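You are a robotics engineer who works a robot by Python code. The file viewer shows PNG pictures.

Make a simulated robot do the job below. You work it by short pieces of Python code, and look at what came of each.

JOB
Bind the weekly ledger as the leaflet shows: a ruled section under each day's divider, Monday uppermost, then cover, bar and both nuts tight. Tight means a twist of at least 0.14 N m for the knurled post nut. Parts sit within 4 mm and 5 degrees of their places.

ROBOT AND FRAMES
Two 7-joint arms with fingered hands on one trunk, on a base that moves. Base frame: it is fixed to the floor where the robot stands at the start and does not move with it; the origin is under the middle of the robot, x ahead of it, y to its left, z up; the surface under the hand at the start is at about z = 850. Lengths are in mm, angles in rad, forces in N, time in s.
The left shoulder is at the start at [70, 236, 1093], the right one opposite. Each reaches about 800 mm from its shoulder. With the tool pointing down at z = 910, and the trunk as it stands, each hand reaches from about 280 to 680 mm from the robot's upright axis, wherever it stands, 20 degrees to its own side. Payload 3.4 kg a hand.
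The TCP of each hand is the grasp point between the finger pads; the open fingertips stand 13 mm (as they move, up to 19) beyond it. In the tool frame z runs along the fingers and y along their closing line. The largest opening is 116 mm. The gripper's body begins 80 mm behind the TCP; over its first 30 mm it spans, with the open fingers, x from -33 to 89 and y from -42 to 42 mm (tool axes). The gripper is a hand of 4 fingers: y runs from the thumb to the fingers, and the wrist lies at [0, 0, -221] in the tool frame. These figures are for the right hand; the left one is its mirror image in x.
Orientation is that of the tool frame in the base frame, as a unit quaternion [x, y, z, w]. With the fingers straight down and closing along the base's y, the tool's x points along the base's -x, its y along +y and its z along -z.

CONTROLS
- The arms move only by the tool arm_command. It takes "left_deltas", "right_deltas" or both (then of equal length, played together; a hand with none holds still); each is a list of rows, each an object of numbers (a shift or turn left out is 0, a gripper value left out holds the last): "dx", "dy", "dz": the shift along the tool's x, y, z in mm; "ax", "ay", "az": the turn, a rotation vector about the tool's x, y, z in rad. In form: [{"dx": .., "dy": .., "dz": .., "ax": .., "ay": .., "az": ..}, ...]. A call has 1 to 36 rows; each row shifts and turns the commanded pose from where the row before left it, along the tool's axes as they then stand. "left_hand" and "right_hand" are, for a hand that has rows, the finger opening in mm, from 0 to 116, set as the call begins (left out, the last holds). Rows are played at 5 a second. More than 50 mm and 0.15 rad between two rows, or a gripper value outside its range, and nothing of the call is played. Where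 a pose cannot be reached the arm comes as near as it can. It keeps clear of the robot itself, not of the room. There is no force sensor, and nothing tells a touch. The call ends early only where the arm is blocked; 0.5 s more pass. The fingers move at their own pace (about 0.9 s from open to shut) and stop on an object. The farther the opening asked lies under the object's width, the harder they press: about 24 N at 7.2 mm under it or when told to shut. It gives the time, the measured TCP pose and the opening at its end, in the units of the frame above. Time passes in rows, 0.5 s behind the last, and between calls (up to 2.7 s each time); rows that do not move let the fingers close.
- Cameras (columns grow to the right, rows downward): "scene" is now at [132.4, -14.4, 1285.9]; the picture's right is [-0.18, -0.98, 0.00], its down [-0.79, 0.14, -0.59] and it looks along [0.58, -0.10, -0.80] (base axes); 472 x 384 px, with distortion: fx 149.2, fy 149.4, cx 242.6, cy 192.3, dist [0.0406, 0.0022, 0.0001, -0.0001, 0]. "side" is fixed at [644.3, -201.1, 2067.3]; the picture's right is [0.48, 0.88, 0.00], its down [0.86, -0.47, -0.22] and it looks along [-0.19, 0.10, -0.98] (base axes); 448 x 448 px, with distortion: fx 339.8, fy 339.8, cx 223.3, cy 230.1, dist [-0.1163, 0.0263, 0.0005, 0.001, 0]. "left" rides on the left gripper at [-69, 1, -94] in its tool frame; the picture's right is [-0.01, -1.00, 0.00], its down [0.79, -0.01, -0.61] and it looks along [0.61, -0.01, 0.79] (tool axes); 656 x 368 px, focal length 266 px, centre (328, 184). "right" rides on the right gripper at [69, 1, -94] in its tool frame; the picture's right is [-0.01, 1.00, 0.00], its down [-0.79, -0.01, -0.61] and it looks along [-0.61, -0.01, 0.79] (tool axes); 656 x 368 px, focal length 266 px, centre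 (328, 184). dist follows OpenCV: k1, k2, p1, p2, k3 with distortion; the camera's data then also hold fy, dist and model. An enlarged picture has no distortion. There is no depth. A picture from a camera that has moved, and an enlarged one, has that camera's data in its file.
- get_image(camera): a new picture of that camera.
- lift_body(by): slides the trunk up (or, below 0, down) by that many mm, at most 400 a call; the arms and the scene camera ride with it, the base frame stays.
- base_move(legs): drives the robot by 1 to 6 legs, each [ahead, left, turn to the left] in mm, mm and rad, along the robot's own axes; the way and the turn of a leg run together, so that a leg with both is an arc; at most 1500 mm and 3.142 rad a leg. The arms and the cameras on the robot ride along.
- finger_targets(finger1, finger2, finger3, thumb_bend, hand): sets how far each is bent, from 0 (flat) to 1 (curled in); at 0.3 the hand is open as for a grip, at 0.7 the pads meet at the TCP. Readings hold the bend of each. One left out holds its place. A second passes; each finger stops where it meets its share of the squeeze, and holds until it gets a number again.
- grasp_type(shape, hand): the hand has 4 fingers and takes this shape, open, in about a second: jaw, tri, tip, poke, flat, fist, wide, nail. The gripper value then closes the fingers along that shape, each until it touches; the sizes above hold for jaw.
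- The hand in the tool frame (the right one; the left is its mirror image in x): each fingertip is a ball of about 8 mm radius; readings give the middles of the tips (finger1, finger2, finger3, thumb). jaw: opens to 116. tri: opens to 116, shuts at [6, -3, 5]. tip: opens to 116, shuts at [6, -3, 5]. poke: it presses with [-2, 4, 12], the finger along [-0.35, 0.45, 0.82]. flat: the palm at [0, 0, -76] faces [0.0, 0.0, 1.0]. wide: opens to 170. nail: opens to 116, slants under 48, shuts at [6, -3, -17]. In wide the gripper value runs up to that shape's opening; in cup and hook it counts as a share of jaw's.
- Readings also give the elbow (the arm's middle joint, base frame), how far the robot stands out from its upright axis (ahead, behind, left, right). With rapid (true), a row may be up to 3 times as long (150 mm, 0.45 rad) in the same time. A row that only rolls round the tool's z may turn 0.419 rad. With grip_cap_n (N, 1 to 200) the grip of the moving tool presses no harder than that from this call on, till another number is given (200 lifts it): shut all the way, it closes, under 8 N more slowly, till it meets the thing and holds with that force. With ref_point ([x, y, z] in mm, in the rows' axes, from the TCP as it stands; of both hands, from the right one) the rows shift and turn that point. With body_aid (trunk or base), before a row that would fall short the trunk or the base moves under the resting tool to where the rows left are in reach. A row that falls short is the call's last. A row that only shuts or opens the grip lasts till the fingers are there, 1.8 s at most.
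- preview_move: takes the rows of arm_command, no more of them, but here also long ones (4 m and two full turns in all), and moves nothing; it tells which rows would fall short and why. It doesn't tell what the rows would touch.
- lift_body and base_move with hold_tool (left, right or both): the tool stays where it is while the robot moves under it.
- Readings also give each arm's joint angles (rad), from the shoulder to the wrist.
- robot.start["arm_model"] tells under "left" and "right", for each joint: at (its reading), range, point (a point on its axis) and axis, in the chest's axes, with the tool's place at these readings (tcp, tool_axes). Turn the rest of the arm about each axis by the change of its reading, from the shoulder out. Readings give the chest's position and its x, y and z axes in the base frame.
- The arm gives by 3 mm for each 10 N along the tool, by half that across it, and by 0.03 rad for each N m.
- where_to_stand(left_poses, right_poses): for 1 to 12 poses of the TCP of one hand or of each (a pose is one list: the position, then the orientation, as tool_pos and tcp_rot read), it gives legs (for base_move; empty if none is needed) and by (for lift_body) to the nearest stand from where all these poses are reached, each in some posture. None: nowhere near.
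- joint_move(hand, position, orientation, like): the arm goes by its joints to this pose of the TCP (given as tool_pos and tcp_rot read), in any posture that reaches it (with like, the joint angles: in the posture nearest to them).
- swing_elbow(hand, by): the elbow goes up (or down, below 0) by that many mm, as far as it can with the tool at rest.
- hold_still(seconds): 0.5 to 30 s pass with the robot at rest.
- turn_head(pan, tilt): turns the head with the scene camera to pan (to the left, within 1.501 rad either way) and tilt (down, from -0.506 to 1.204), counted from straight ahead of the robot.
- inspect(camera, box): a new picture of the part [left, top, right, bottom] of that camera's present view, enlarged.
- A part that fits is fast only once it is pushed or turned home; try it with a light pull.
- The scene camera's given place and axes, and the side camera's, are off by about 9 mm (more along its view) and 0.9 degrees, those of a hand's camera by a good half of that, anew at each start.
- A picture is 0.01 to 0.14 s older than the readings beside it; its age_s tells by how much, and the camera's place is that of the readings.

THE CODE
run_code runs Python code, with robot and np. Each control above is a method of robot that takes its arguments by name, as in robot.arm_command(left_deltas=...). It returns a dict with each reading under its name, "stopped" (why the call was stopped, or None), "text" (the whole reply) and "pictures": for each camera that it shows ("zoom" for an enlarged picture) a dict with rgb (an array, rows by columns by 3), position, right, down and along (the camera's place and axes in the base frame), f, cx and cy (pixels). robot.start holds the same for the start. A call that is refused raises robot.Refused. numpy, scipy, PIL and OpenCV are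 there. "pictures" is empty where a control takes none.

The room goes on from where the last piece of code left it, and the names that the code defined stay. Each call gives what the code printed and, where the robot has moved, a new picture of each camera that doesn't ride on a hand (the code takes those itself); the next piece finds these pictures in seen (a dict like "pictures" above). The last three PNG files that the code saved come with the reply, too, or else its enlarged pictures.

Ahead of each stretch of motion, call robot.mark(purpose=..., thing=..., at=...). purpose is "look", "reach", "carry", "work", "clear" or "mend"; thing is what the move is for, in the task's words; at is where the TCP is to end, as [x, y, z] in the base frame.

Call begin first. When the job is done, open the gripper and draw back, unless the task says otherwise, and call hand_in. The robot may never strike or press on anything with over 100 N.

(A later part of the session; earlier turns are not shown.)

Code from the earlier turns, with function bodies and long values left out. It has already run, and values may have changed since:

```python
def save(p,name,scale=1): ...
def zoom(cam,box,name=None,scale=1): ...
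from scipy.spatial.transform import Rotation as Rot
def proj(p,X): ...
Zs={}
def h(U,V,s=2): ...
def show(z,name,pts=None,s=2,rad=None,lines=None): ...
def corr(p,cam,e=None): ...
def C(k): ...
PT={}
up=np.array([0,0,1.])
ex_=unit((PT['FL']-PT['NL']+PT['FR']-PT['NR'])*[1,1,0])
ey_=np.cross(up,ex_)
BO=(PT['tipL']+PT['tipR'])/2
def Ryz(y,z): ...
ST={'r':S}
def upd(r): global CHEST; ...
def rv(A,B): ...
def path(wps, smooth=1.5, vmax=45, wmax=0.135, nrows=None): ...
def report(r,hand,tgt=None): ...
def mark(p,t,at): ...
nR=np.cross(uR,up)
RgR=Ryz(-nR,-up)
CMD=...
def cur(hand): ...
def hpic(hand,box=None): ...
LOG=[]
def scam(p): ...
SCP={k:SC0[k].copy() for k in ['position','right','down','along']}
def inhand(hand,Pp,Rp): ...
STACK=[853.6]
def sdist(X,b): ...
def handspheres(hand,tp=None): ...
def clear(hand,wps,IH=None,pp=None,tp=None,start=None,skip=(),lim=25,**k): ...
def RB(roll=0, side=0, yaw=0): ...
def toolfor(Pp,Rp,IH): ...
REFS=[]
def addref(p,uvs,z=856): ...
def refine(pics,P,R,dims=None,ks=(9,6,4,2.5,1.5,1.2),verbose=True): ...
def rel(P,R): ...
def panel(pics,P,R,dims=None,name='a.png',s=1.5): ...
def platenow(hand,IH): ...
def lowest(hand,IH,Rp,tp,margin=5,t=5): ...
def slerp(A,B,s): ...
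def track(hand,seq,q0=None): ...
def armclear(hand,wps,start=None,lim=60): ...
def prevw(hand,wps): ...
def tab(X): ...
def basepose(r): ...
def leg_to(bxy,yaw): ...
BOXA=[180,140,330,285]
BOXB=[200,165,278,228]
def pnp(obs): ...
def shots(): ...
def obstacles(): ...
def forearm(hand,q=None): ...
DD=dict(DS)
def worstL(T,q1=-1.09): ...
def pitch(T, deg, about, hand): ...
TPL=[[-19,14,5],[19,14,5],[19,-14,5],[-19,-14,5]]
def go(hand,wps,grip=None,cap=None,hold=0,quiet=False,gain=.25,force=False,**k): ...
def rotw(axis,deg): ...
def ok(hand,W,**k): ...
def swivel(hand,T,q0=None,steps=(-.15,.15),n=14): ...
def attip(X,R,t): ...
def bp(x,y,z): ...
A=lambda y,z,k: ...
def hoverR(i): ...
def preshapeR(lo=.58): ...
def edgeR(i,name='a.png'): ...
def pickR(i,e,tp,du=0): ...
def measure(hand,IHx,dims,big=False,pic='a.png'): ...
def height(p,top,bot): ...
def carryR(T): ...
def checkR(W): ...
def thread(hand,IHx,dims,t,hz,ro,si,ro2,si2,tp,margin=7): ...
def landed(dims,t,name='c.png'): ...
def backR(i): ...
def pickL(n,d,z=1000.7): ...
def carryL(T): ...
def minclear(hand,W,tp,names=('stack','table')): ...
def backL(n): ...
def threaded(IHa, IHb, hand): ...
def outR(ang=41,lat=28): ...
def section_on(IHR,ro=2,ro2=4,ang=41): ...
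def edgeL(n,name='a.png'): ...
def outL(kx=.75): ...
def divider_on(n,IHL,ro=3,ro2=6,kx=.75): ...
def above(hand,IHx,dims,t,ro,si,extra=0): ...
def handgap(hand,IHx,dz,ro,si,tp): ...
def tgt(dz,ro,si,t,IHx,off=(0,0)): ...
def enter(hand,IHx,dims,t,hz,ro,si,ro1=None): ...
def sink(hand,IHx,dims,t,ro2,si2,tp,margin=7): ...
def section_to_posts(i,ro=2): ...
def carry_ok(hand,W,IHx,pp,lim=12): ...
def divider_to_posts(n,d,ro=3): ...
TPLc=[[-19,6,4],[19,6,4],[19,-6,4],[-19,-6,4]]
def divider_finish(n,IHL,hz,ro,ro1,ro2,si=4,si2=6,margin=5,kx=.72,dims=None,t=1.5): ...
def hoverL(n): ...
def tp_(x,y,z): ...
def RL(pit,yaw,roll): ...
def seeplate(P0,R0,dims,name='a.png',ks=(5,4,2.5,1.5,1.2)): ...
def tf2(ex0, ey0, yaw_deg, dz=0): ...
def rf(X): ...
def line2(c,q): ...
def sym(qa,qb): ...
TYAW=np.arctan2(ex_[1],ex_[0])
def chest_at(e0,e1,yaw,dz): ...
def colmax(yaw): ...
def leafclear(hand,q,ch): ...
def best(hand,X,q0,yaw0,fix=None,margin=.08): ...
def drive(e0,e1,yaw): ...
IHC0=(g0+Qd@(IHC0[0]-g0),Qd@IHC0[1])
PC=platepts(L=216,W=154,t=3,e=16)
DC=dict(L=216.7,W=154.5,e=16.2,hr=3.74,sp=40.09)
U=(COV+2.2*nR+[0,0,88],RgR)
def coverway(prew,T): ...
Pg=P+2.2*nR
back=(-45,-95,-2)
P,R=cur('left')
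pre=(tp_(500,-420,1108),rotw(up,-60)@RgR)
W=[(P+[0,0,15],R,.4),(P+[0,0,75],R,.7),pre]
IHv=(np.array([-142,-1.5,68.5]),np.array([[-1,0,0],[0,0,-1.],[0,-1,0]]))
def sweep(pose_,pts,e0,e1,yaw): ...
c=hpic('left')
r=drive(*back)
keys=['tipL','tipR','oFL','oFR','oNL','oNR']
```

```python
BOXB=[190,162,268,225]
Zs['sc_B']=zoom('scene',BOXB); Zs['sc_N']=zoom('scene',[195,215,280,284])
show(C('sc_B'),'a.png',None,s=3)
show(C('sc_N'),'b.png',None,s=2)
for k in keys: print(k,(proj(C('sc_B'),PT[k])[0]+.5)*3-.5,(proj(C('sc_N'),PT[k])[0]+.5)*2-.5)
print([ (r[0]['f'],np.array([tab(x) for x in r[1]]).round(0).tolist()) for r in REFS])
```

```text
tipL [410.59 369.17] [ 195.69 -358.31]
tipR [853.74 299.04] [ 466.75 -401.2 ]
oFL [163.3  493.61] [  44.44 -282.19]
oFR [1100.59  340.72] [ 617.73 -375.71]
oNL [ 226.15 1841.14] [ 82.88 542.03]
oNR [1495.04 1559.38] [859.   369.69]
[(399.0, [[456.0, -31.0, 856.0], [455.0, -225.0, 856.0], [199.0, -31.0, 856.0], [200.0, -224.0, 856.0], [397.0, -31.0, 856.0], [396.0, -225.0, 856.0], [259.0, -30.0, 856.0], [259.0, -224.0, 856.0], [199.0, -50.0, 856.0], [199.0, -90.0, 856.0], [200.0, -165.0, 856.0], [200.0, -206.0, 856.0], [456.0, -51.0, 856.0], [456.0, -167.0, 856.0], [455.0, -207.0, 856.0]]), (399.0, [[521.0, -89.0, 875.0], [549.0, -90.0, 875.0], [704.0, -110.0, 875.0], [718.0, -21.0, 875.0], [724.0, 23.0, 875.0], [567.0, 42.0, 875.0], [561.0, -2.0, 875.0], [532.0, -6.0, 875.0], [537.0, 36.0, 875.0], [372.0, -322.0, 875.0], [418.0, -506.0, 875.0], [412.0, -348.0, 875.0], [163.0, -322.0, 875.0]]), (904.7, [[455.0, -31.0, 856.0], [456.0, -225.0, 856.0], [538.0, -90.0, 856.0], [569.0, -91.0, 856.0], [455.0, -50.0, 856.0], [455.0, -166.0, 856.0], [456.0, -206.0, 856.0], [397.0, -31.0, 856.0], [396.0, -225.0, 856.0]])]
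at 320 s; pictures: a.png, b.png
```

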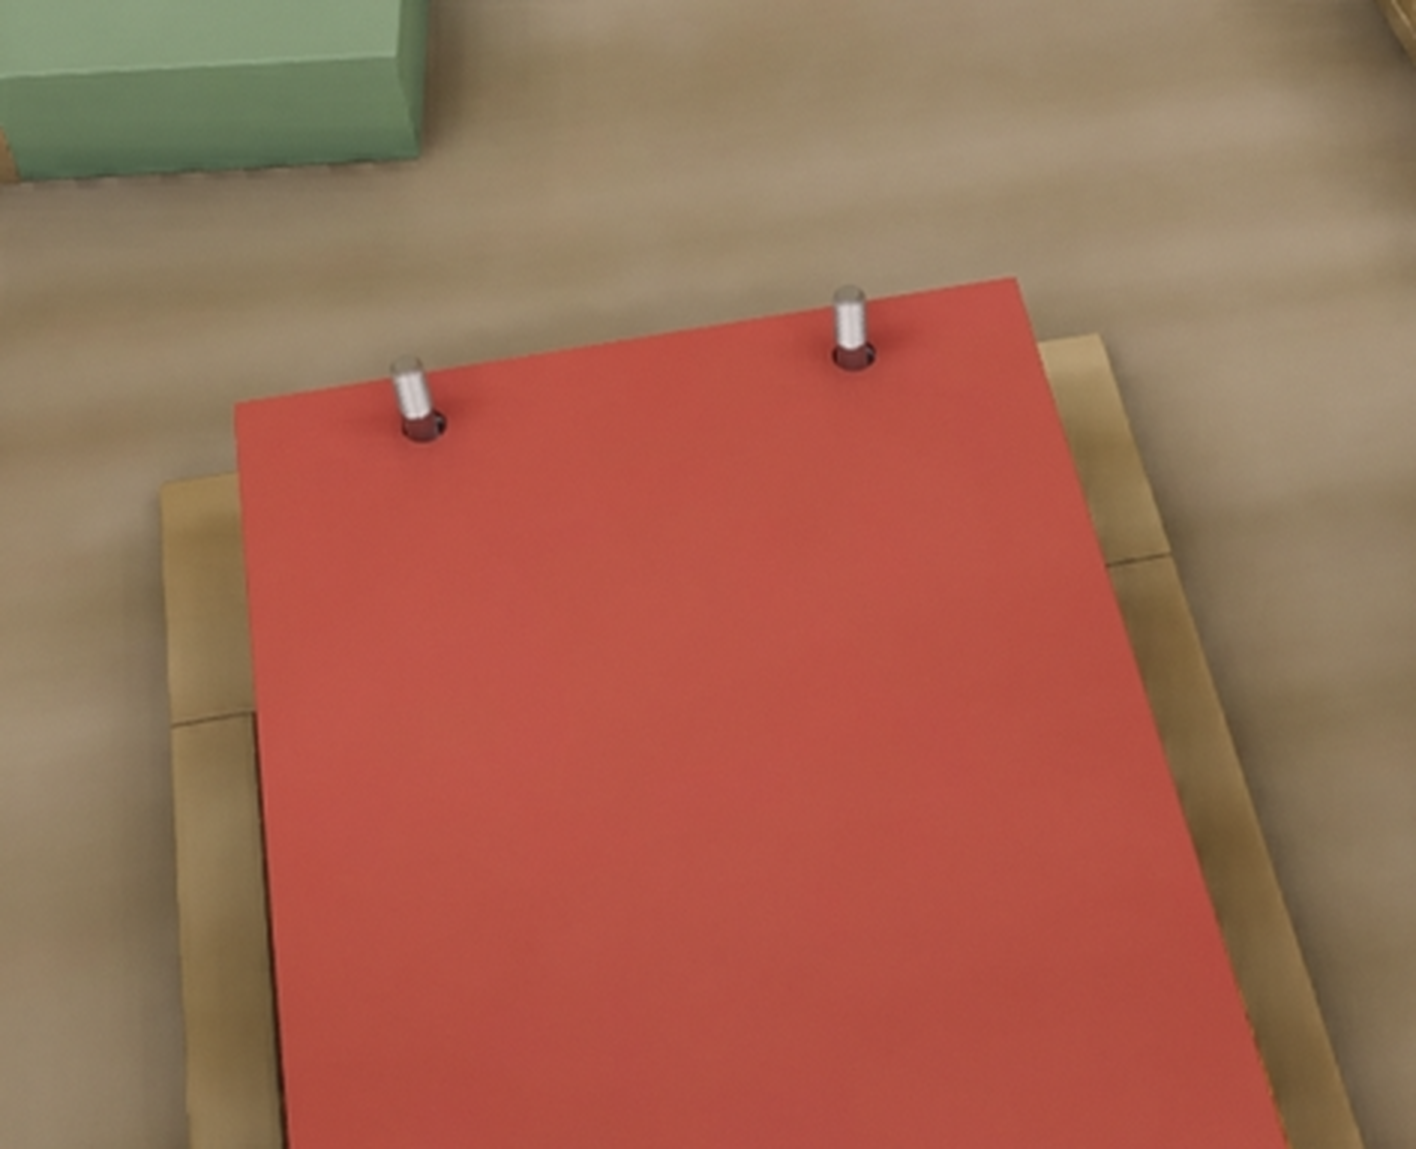

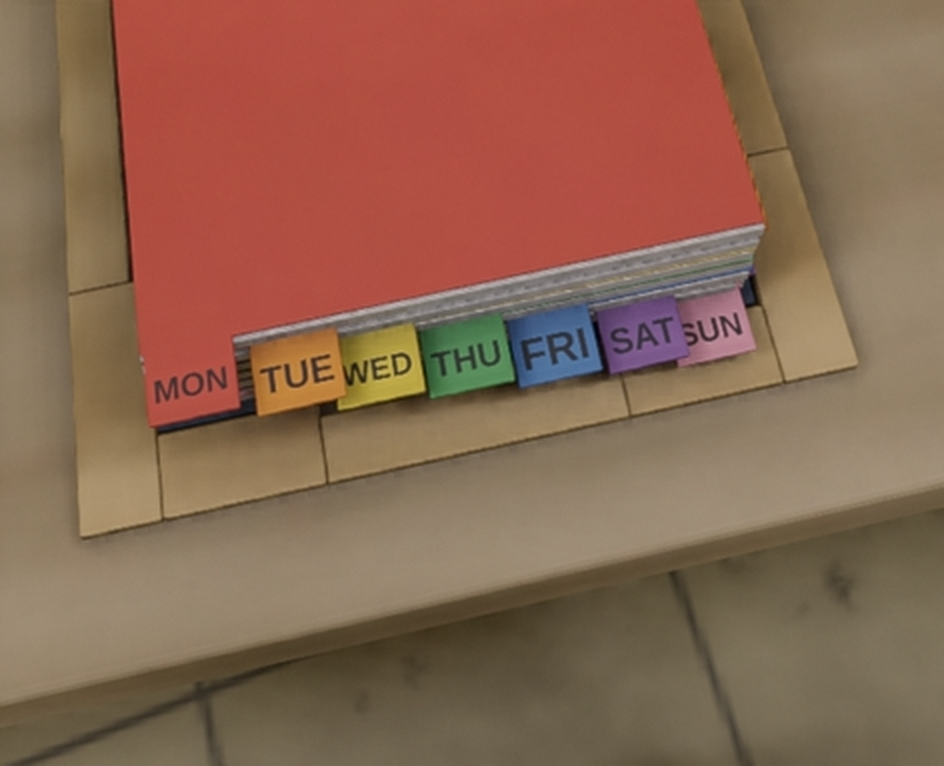

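```python
obs=[(C('sc_B'),PT['tipL'],h(406,366,3),.3),(C('sc_B'),PT['tipR'],h(849.5,295,3),.3),
     (C('sc_B'),PT['oFL'],h(160,484,3),.8),(C('sc_B'),PT['oFR'],h(1099,334,3),.8),
     (C('sc_N'),PT['oNL'],h(81,537,2),.8),(C('sc_N'),PT['oNR'],h(858,366,2),.8)]
SC0=pnp(obs)
for k in SCP: SCP[k]=SC0[k]
SCZ0=Zs['sc_B']['position'][2]
REFS.clear()
pA=scam(Zs['sc_A']); pB=scam(Zs['sc_B'])
addref(pA,[h(*x,2) for x in [(175,257),(450,213),(194,654),(566,571),(179,327),(470,279),(188,537),(531,467),(231,643),(311,625),(457,594),(530,580)]],z=852.5)
addref(pA,[h(*x,2) for x in [(249,160),(252,131),(254,10),(66,168),(130,165),(64,140),(128,137),(632,266),(843,172),(638,222),(833,160),(824,205),(600,149),(797,128),(575,116),(748,70),(495,48)]],z=875)
addref(pB,[h(*x,3) for x in [(160,484),(1099,334),(172,724),(1170,553),(418,157),(395,55)]],z=856)
pics=shots()
Pp,Rp=refine(pics,np.r_[BO[:2],STACK[0]],RB(),DD,ks=(5,4,2.5,1.5,1.2)); rel(Pp,Rp)
show(pics[2],'a.png',[BO+40*ey_,BO-40*ey_],s=3,rad=3)
T=toolfor(BO+[0,0,26],RB(9,4),IHC0)
W=coverway(CMD['left'],T)
print(tab(T[0]),[tab(w[0]) for w in W],tab(CMD['left'][0]))
print(ok('left',W))
clear('left',W,IHC0,PC,lim=45); armclear('left',W)
```

```text
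[ 0.86 -0.73 -0.21 -3.17 -0.28  0.86] [[ 0.17 -0.27]
 [ 0.02 -0.14]
 [ 0.03  1.77]
 [-0.64  0.49]
 [ 0.19  0.77]
 [-0.96  0.01]]
fit n=426 med=0.26 inl=0.76
holes vs post tips: R [  0.48  -0.07 -17.26] L [ -0.12  -0.07 -17.14] yaw,roll,side [ 0.43 -0.53  0.09]
[281.57 -59.02 969.52] [array([ 400.,  140., 1105.]), array([ 335.,   20., 1060.]), array([281.57, -51.02, 999.52]), array([281.57, -59.02, 969.52])] [ 397.98  196.52 1107.29]
every row is in reach
{('hand', 'stack'): (26.4, 59), ('plate', 'post-1'): (19.3, 59), ('plate', 'post1'): (16.2, 42), ('plate', 'stack'): (33.0, 39)}
forearm {} end q [-1.15  1.85  0.61  2.36  0.45  0.64 -2.3 ] elbow [ 243.8   339.33 1109.86]
at 320 s; pictures: scene, side, a.png
```

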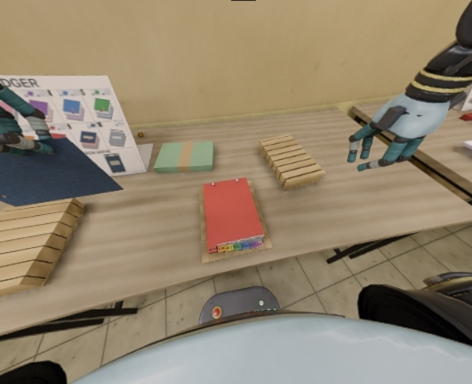

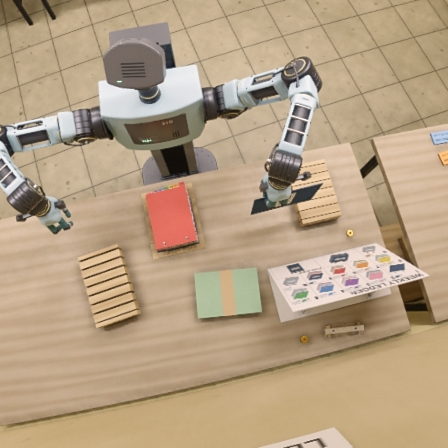

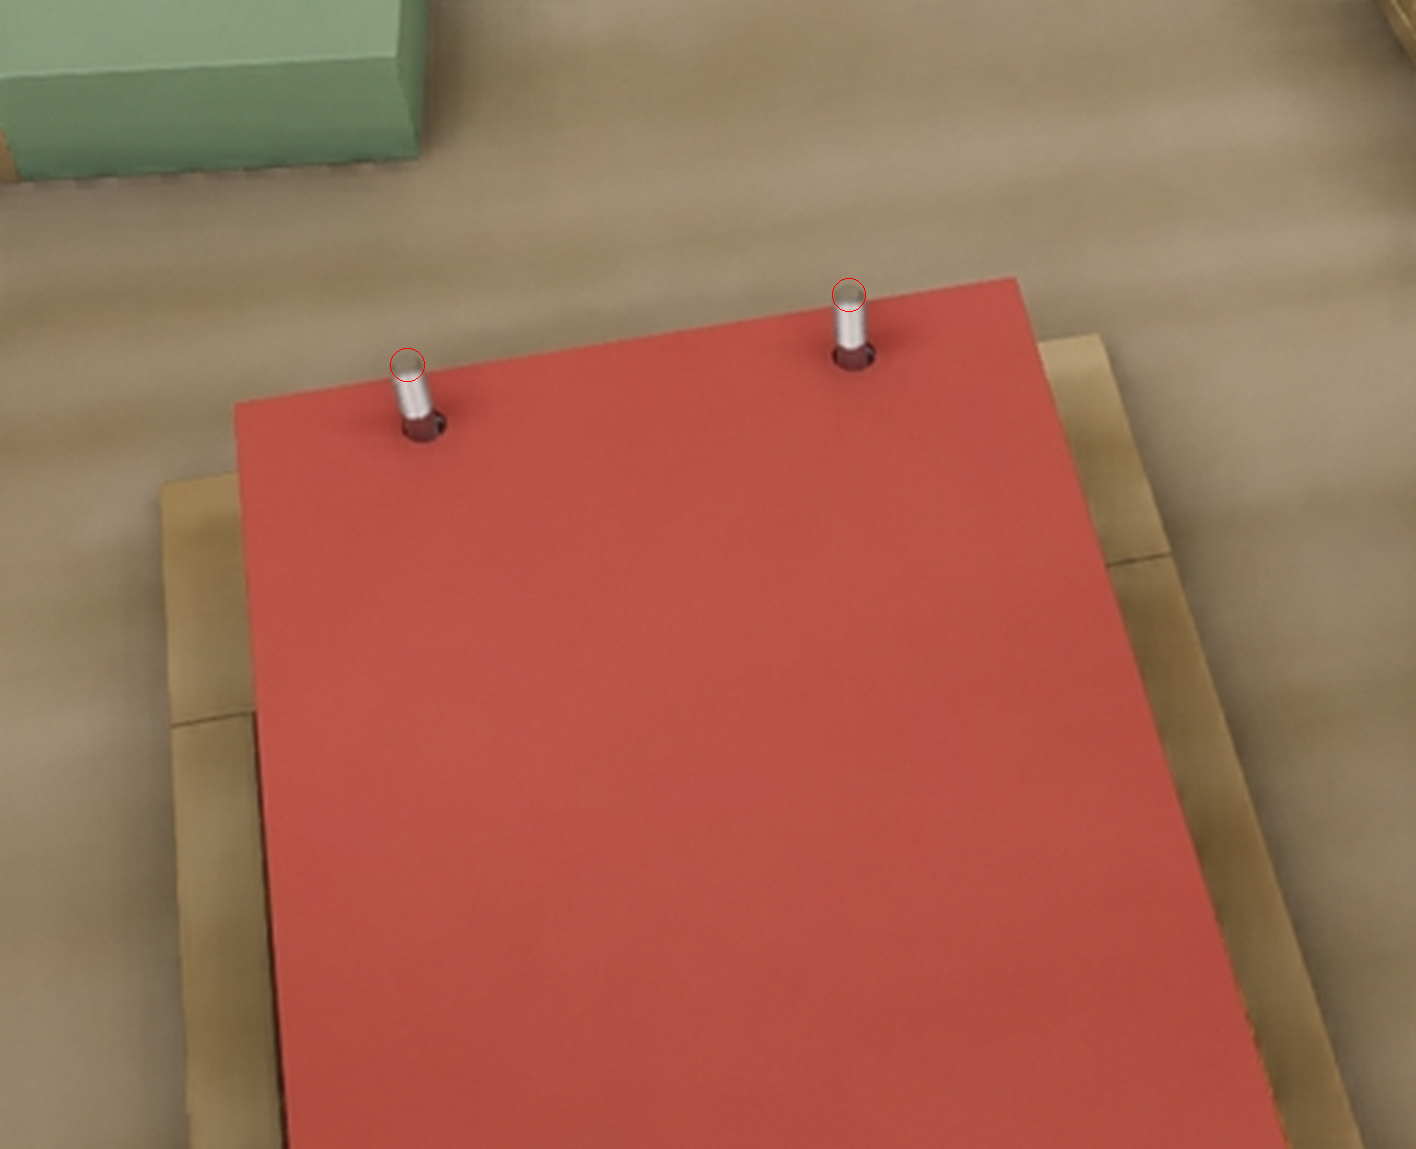

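```python
IHv=(np.array([-142.,0,68.5]),np.array([[-1,0,0],[0,0,-1],[0,-1,0.]]))
a=scam(zoom('scene',[0,80,150,215])); b=corr(zoom('side',[235,150,345,260]),'side')
P0,R0_=platenow('left',IHv)
Pp,Rp=refine([a,b],P0,R0_,DC,ks=(9,6,4,2.5,1.5))
print(inhand('left',Pp,Rp))
panel([a,b],Pp,Rp,DC,name='a.png',s=1.5)
```

```text
fit n=180 med=0.31 inl=0.67
(array([-144.65,   -1.67,   67.04]), array([[-1.  ,  0.  , -0.  ],
       [ 0.  ,  0.01, -1.  ],
       [-0.  , -1.  , -0.01]]))
at 320 s; pictures: a.png
```

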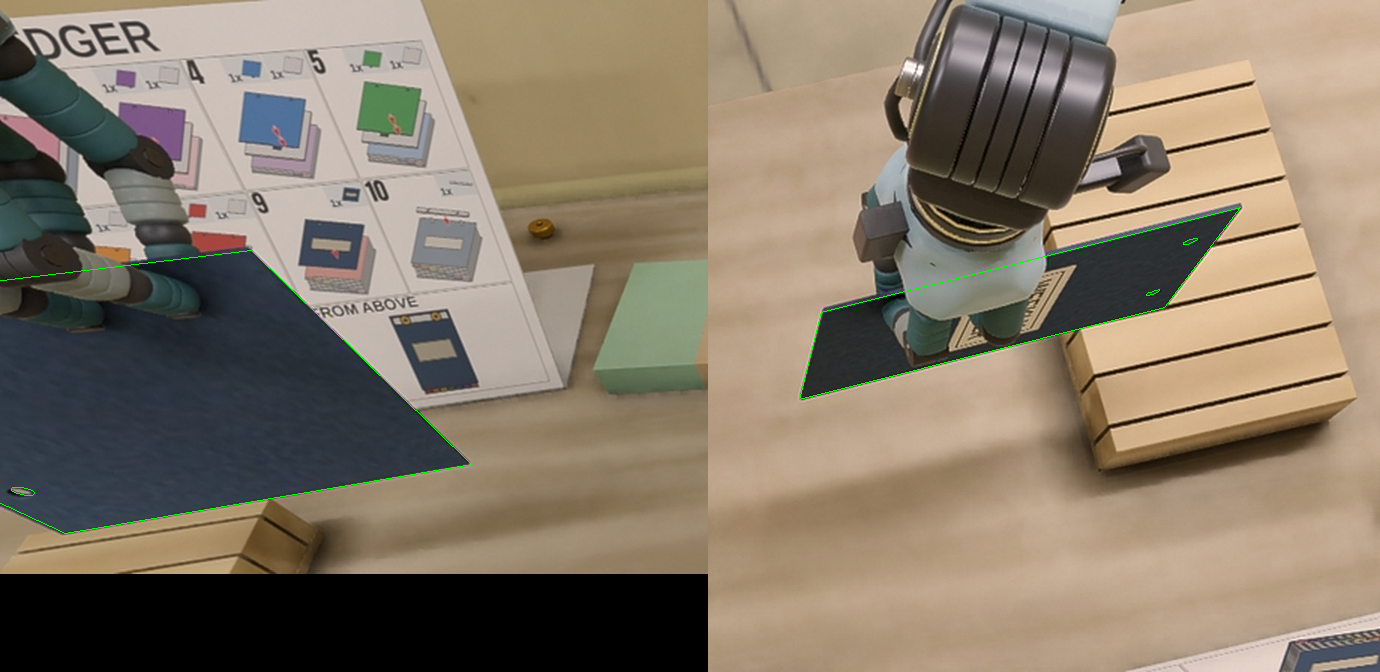

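```python
IHC1=(IHC0[0]+[-2,0,-1],IHC0[1])
T=toolfor(BO+[0,0,30],RB(9,4),IHC1)
W=coverway(CMD['left'],T)
clear('left',W,IHC1,PC,lim=45)
mark('carry','cover',T[0])
go('left',W,gain=0,wmax=.12)
IHC=measure('left',IHC1,DC,big=True)
print(IHC)
```

```text
{('hand', 'stack'): (29.0, 59), ('plate', 'post-1'): (23.2, 59), ('plate', 'post1'): (17.6, 42), ('plate', 'stack'): (33.8, 39)}
left t=326.5 P=[ 253.1 -131.8  973.2] open=0.0 q=[-1.18  1.82  0.64  2.38  0.42  0.62 -2.28] elbow=[ 234.9  345.8 1107.5] chest=[ -64.6  -79.5 1097.6] err=[ 0.27  1.8  -0.65] [ 1.76 -2.58  8.57] mrad
fit n=430 med=0.19 inl=0.91
holes vs post tips: R [-2.05  2.22 31.28] L [-1.08  2.12 35.17] yaw,roll,side [-0.28  8.41  2.82]
(array([-141.95,    1.11,   65.27]), array([[-1.  , -0.  ,  0.01],
       [-0.01, -0.07, -1.  ],
       [ 0.01, -1.  ,  0.07]]))
at 326 s; pictures: scene, side, a.png
```

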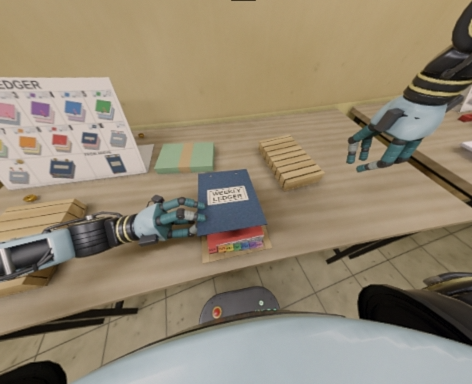

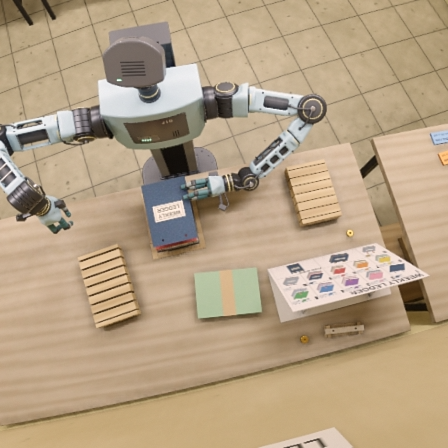

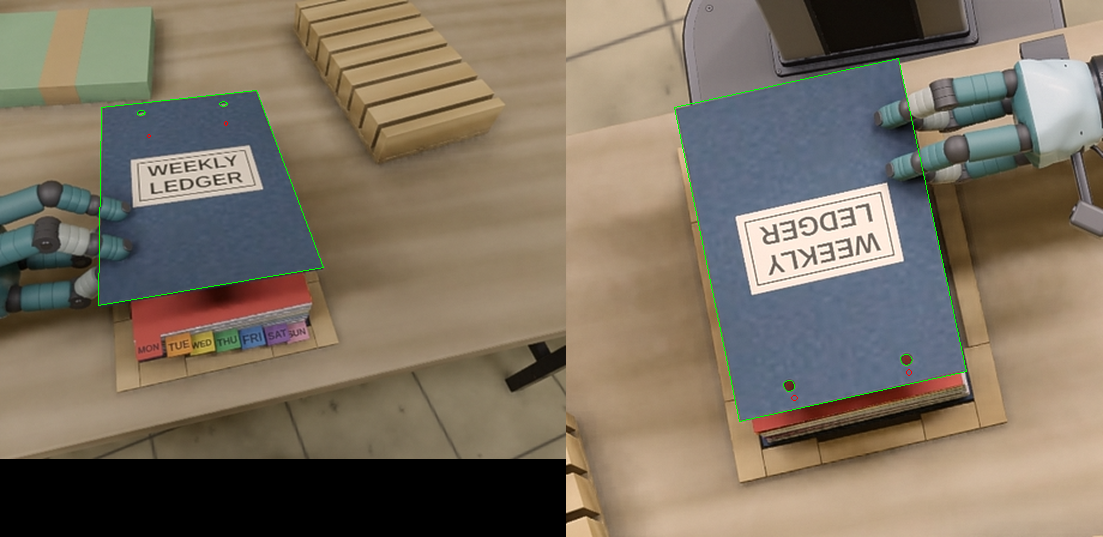

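```python
print(ST['r']['left_fingertips'])
for ro in (3,5,7,9,11):
    print(ro,[(si,lowest('left',IHC,RB(ro,si),TPL,margin=4,t=3)) for si in (0,2,4,6)])
```

```text
[[-18.9, 5.7, 3.5], [19.6, 6.0, 3.7], [19.6, -6.3, 4.1], [-17.6, -5.2, 5.1]]
3 [(0, (np.float64(10.5), 'stack')), (2, (np.float64(10.5), 'stack')), (4, (np.float64(10.5), 'stack')), (6, (np.float64(10.5), 'stack'))]
5 [(0, (np.float64(10.5), 'stack')), (2, (np.float64(10.5), 'stack')), (4, (np.float64(10.5), 'stack')), (6, (np.float64(9.0), 'stack'))]
7 [(0, (np.float64(10.5), 'stack')), (2, (np.float64(10.5), 'stack')), (4, (np.float64(8.0), 'stack')), (6, (np.float64(4.5), 'stack'))]
9 [(0, (np.float64(10.5), 'stack')), (2, (np.float64(7.0), 'stack')), (4, (np.float64(3.5), 'stack')), (6, (np.float64(0.0), 'stack'))]
11 [(0, (np.float64(6.5), 'stack')), (2, (np.float64(3.0), 'stack')), (4, (np.float64(-0.5), 'stack')), (6, (np.float64(-4.0), 'stack'))]
at 326 s; pictures: none, as the robot has not moved
```

```python
B=obstacles(); print(tab(B['stack'][0]),B['stack'][2])
P,R=toolfor(BO+[0,0,0],RB(9,4),IHC); hs=handspheres('left',TPL); X=hs[:,:3]@R.T+P
d=sdist(X,B['stack'])-hs[:,3]
for i in np.argsort(d)[:8]: print(i,hs[i],tab(X[i]),d[i])
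a=zoom('scene',[150,185,235,254],'a.png',2)
p=hpic('left'); save(p,'b.png',1.5)
```

```text
[ 329.37 -127.47  850.  ] [108.   77.   50.3]
3 [-19.    31.86 -19.6   10.1 ] [294.62 -43.16 908.87] 1.169560807980023
2 [-19.   25.9 -11.4   9.5] [295.65 -51.37 914.71] 4.913053915408
4 [-19.    37.81 -27.8   10.7 ] [293.59 -34.94 903.03] 5.069677279490557
13 [ 19.    31.86 -19.6   10.1 ] [257.15 -43.35 915.19] 6.4108820593940905
14 [ 19.    37.81 -27.8   10.7 ] [256.12 -35.13 909.35] 7.110750853991833
12 [ 19.   25.9 -11.4   9.5] [258.18 -51.56 921.04] 11.237034630492417
1 [-19.    19.95  -3.2    8.9 ] [296.68 -59.58 920.56] 11.35531534577965
6 [-19.    43.76 -36.    12.  ] [292.56 -26.73 897.19] 11.74625431697072
at 326 s; pictures: a.png, b.png
```

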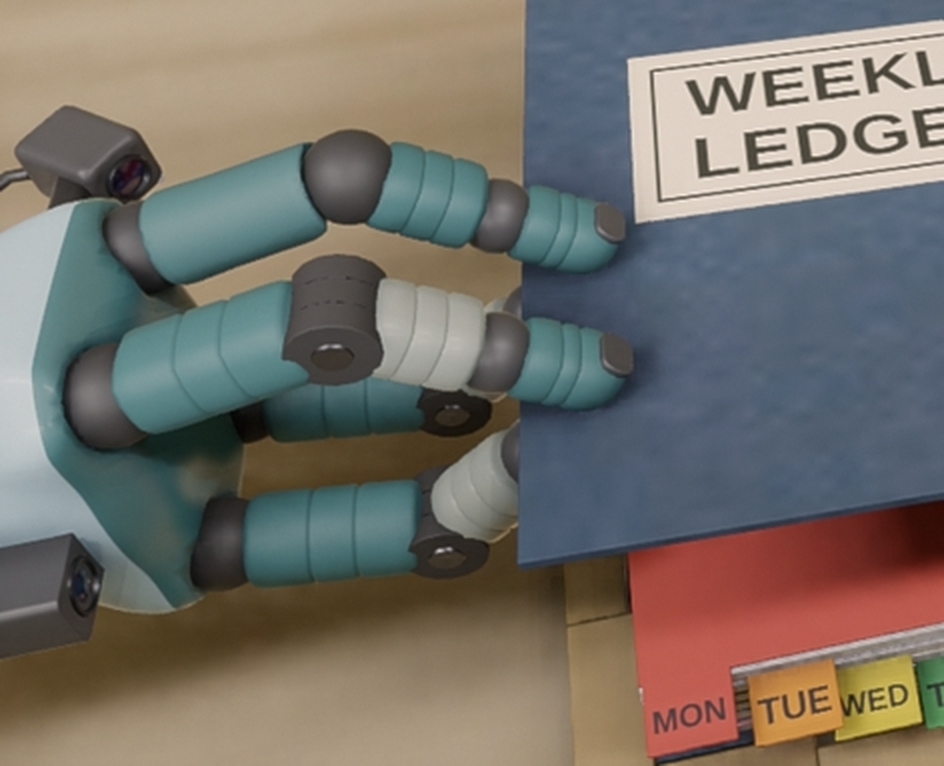

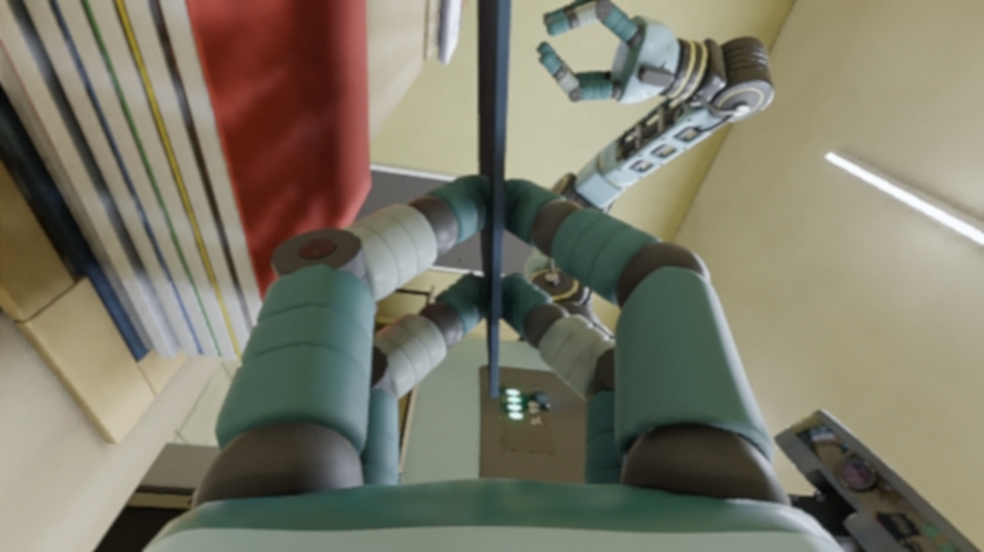

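```python
for ro in (10,11,12,13,14,15,16):
    print(ro,[(si,float(lowest('left',IHC,RB(ro,si),TPLc,margin=4,t=3)[0]),float(lowest('left',IHC,RB(ro,si),TPL,margin=3,t=3)[0]),lowest('left',IHC,RB(ro,si),TPL,margin=3,t=3)[1]) for si in (2,3,4,5,6)])
print(DD,DC)
for ro,si,dz in [(9,3,7),(11,3,-3),(13,4,-6)]:
    T=tgt(dz,ro,si,3,IHC); q=track('left',path([CMD['left'],T],nrows=4))[-1]; print(ro,si,q,forearm('left',q),handgap('left',IHC,dz,ro,si,TPLc))
```

```text
10 [(2, -1.5, 4.0, 'stack'), (3, -3.0, 2.0, 'stack'), (4, -5.0, 0.5, 'stack'), (5, -5.5, -1.5, 'stack'), (6, -4.0, -3.5, 'stack')]
11 [(2, -3.5, 1.5, 'stack'), (3, -5.5, 0.0, 'stack'), (4, -6.5, -2.0, 'stack'), (5, -5.0, -3.5, 'stack'), (6, -4.0, -4.0, 'stack')]
12 [(2, -6.0, -0.5, 'stack'), (3, -7.5, -2.5, 'stack'), (4, -6.0, -4.0, 'stack'), (5, -5.0, -5.0, 'stack'), (6, -3.5, -3.5, 'stack')]
13 [(2, -8.0, -3.0, 'stack'), (3, -7.0, -4.5, 'stack'), (4, -6.0, -6.0, 'stack'), (5, -4.5, -4.5, 'stack'), (6, -3.5, -3.5, 'stack')]
14 [(2, -8.5, -5.0, 'stack'), (3, -7.0, -7.0, 'stack'), (4, -5.5, -5.5, 'stack'), (5, -4.5, -4.5, 'stack'), (6, -3.5, -3.5, 'stack')]
15 [(2, -8.0, -7.5, 'stack'), (3, -7.0, -7.0, 'stack'), (4, -5.5, -5.5, 'stack'), (5, -4.5, -4.5, 'stack'), (6, -3.0, -3.0, 'stack')]
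16 [(2, -8.0, -8.0, 'stack'), (3, -6.5, -6.5, 'stack'), (4, -5.5, -5.5, 'stack'), (5, -4.0, -4.0, 'stack'), (6, -3.0, -3.0, 'stack')]
{'L': 210.8, 'W': 148.54, 'e': 13.24, 'hr': 3.74, 'sp': 40.09} {'L': 216.7, 'W': 154.5, 'e': 16.2, 'hr': 3.74, 'sp': 40.09}
9 3 [-1.15  1.97  0.52  2.31  0.64  0.69 -2.51] {'table': 58} 9.703236194962896
11 3 [-1.15  2.    0.49  2.3   0.67  0.71 -2.52] {'table': 53} 6.220582657105211
13 4 [-1.15  1.98  0.53  2.31  0.62  0.68 -2.41] {} 8.537945857612348
at 326 s; pictures: none, as the robot has not moved
```

```python
mark('carry','cover',tgt(-6,13.5,3,3,IHC)[0])
IHC2,hz=above('left',IHC,DC,3,10,2.5)
print(hz,IHC2, IHC2[0]-IHC[0])
pics=shots(); panel(pics[2:],*platenow('left',IHC2),DC,name='a.png',s=1.5)
```

```text
fit n=430 med=0.25 inl=0.85
holes vs post tips: R [-0.15 -0.62  4.58] L [ 0.87 -0.72  8.32] yaw,roll,side [-0.27  9.92  2.72]
7.24477549461344 (array([-142.45,    1.84,   65.92]), array([[-1.  , -0.01,  0.01],
       [-0.01, -0.07, -1.  ],
       [ 0.01, -1.  ,  0.07]])) [-0.5   0.73  0.65]
at 327 s; pictures: scene, side, a.png
```

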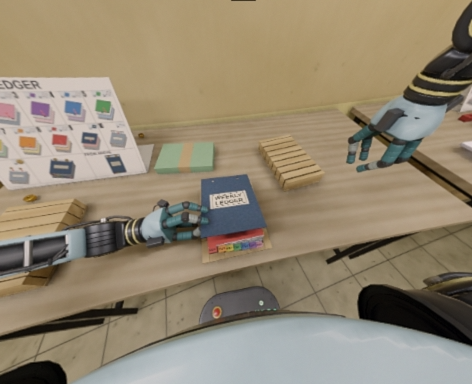

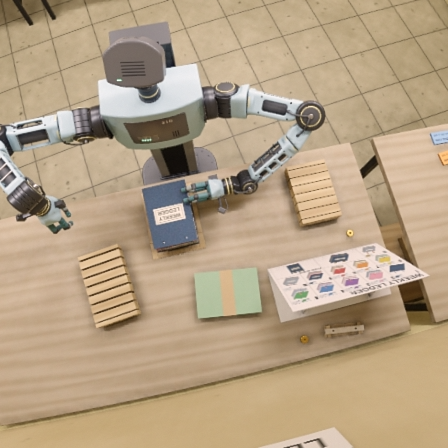

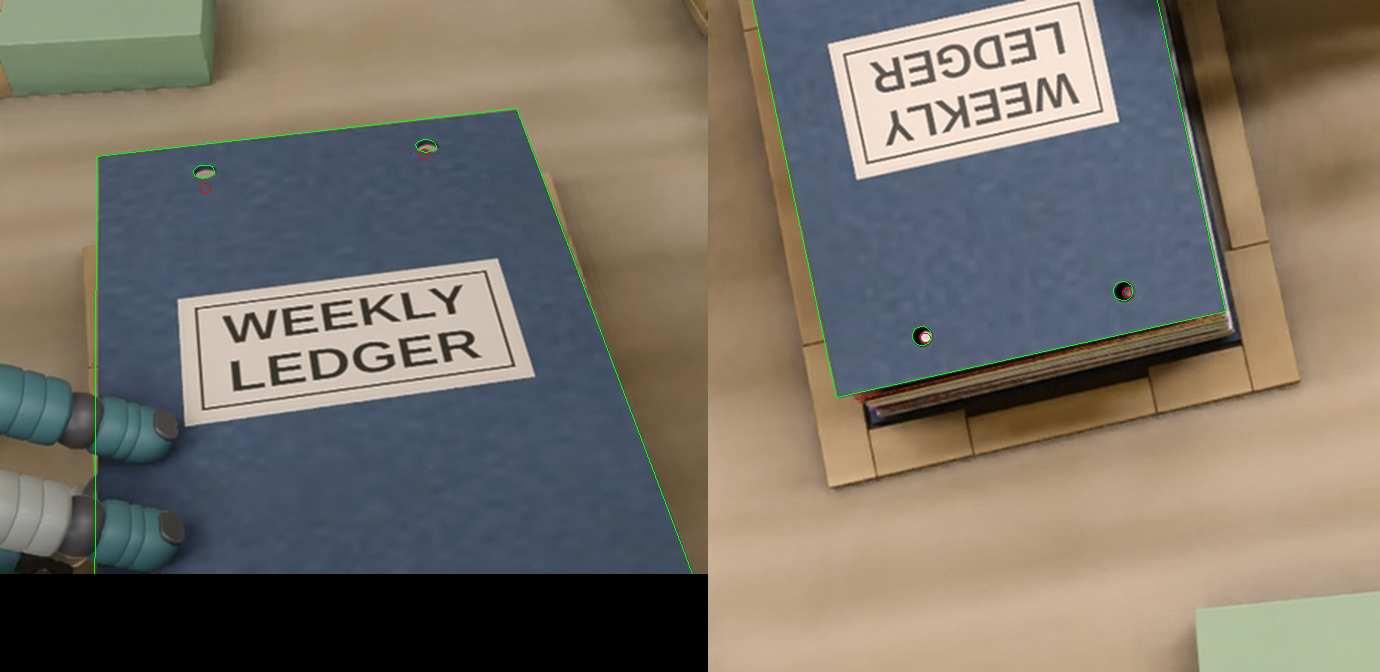

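```python
print(handgap('left',IHC2,-3.75,11,2.5,TPLc))
IHC3=enter('left',IHC2,DC,3,hz,10,2.5,11)
```

```text
5.406822475016261
fit n=432 med=0.27 inl=0.79
holes vs post tips: R [ 0.47 -0.29 -2.18] L [ 0.77 -0.34  0.63] yaw,roll,side [ 0.16 10.39  2.04]
moved in hand 3.0 mm 0.8 deg
at 329 s; pictures: scene, side, b.png
```

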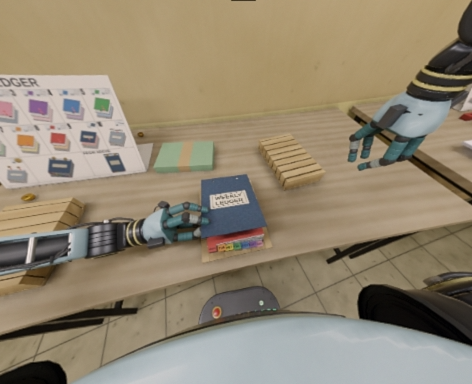

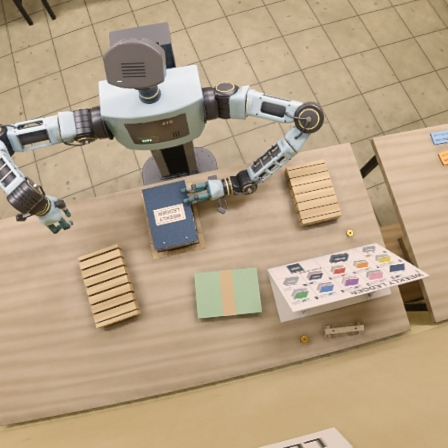

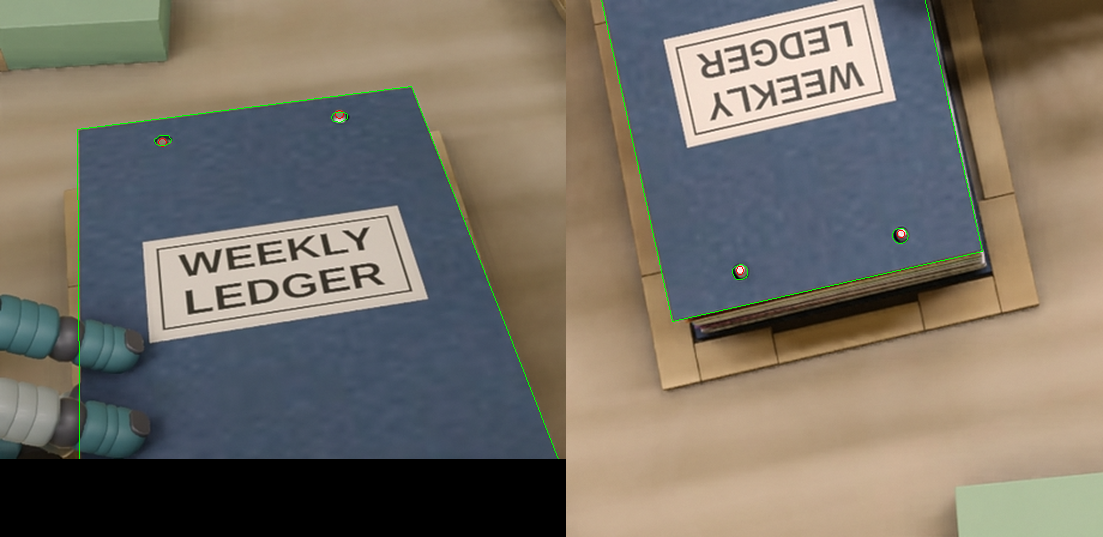

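```python
report(ST['r'],'left',CMD['left']); print(IHC3[0]-IHC2[0], rv(IHC2[1],IHC3[1])*1e3, ST['r']['left_fingertips'])
for l in LOG[-3:]: print(l[2][0]-l[1][0], rv(l[1][1],l[2][1])*1e3)
p=hpic('left'); save(p,'a.png',1.5)
z=zoom('scene',[203,172,243,204],'b.png',2)
```

```text
left t=328.6 P=[ 253.4 -136.8  943.2] open=0.0 q=[-1.11  2.    0.45  2.32  0.71  0.72 -2.56] elbow=[ 265.1  316.2 1122.5] chest=[ -65.5  -80.2 1092.4] err=[-0.53  0.12 -0.42] [-2.14 -5.35  7.34] mrad
[ 0.28 -2.97  0.33] [ -8.48 -10.53   3.14] [[-19.5, 4.6, 3.7], [19.6, 6.0, 3.7], [19.6, -6.3, 4.1], [-17.9, -7.3, 3.9]]
[ 0.27  1.8  -0.65] [-1.02 -8.8   2.16]
[ 0.26  0.86 -0.8 ] [-3.09 -5.81  1.62]
[-0.53  0.12 -0.42] [ 2.13 -6.9   5.91]
at 329 s; pictures: a.png, b.png
```

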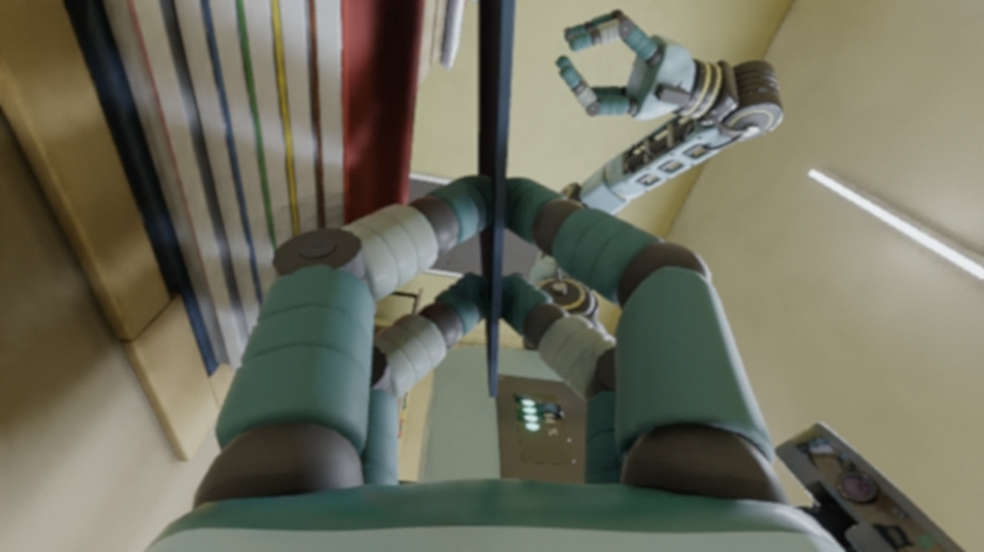

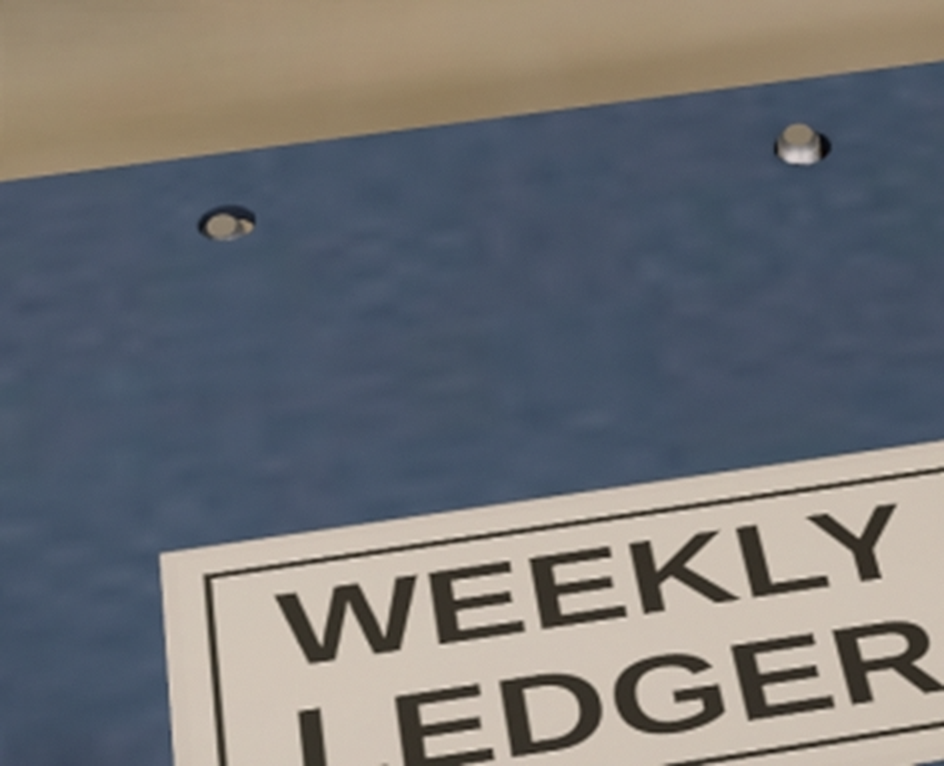

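```python
IHm=((IHC3[0]+IHC2[0])/2,slerp(IHC2[1],IHC3[1],.5))
print(handgap('left',IHm,-6,13,3,TPLc),handgap('left',IHm,-6,13,3,TPL))
go('left',[(*tgt(-6,13,3,3,IHm,off=(-.2,.5)),.25)],gain=0,smooth=1)
IHC4=measure('left',IHm,DC,pic='b.png'); threaded(IHm,IHC4,'left')
z=zoom('scene',[203,172,243,204],'a.png',2)
```

```text
7.67936617658715 2.409801187694594
left t=329.6 P=[ 255.6 -135.2  945.7] open=0.0 q=[-1.05  2.04  0.39  2.32  0.74  0.74 -2.53] elbow=[ 270.6  312.1 1138.5] chest=[ -63.9  -79.6 1093.4] err=[ 0.33  1.28 -0.6 ] [-5.02 -3.28  3.66] mrad
fit n=430 med=0.27 inl=0.78
holes vs post tips: R [-0.64 -0.46 -3.64] L [ 0.61 -0.52 -0.68] yaw,roll,side [-0.45 11.9   2.17]
moved in hand 3.9 mm 1.4 deg
at 330 s; pictures: scene, side, b.png, a.png
```

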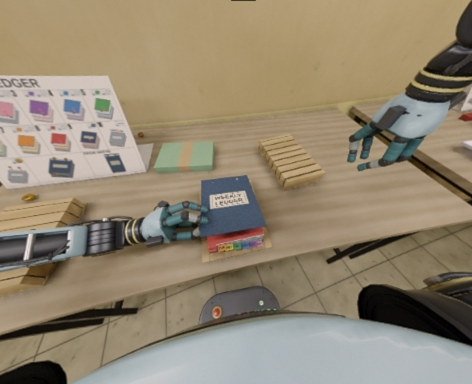

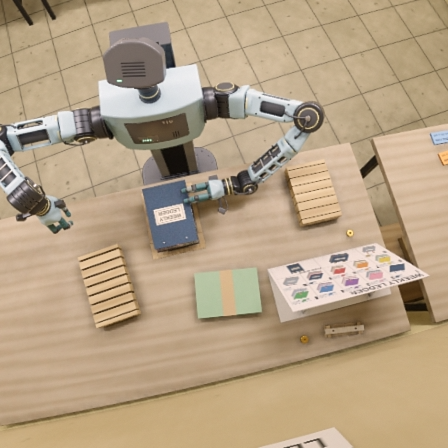

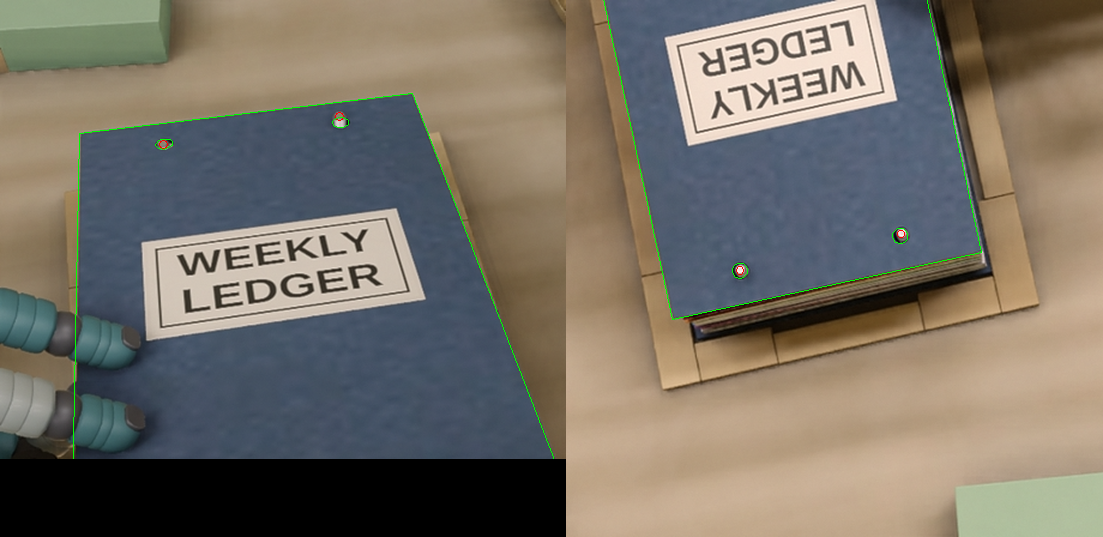

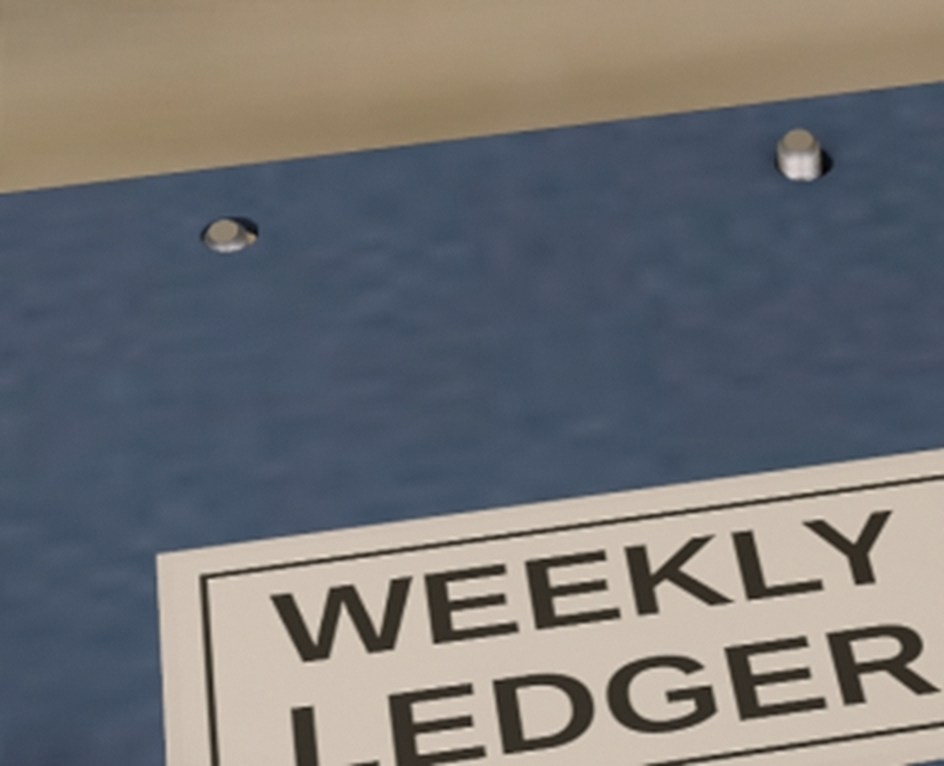

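```python
P,R=CMD['left']; Q=rotw(up,.5); T=(BO+Q@(P-BO)-[0,0,4]+.3*ey_,Q@R)
print(minclear('left',[T],TPLc),tab(P),tab(T[0]))
go('left',[(*T,.12)],gain=0,smooth=1)
IHC5=measure('left',IHC4,DC,pic='b.png'); print(IHC5[0],IHC2[0])
z=zoom('scene',[203,172,243,204],'a.png',2)
```

```text
4.138585761402075 [282.72 -62.13 946.3 ] [282.15 -63.05 942.3 ]
left t=330.5 P=[ 254.6 -135.8  940.9] open=0.0 q=[-1.07  2.04  0.4   2.32  0.75  0.73 -2.55] elbow=[ 270.6  308.6 1133.3] chest=[ -63.5  -79.7 1093.4] err=[ 0.12  1.41 -1.4 ] [-3.3  -6.49  0.48] mrad
fit n=431 med=0.35 inl=0.74
holes vs post tips: R [-0.44  0.06 -9.71] L [ 0.47 -0.03 -6.03] yaw,roll,side [-0.08 12.26  2.7 ]
[-141.67   -1.67   66.82] [-142.45    1.84   65.92]
at 330 s; pictures: scene, side, b.png, a.png
```

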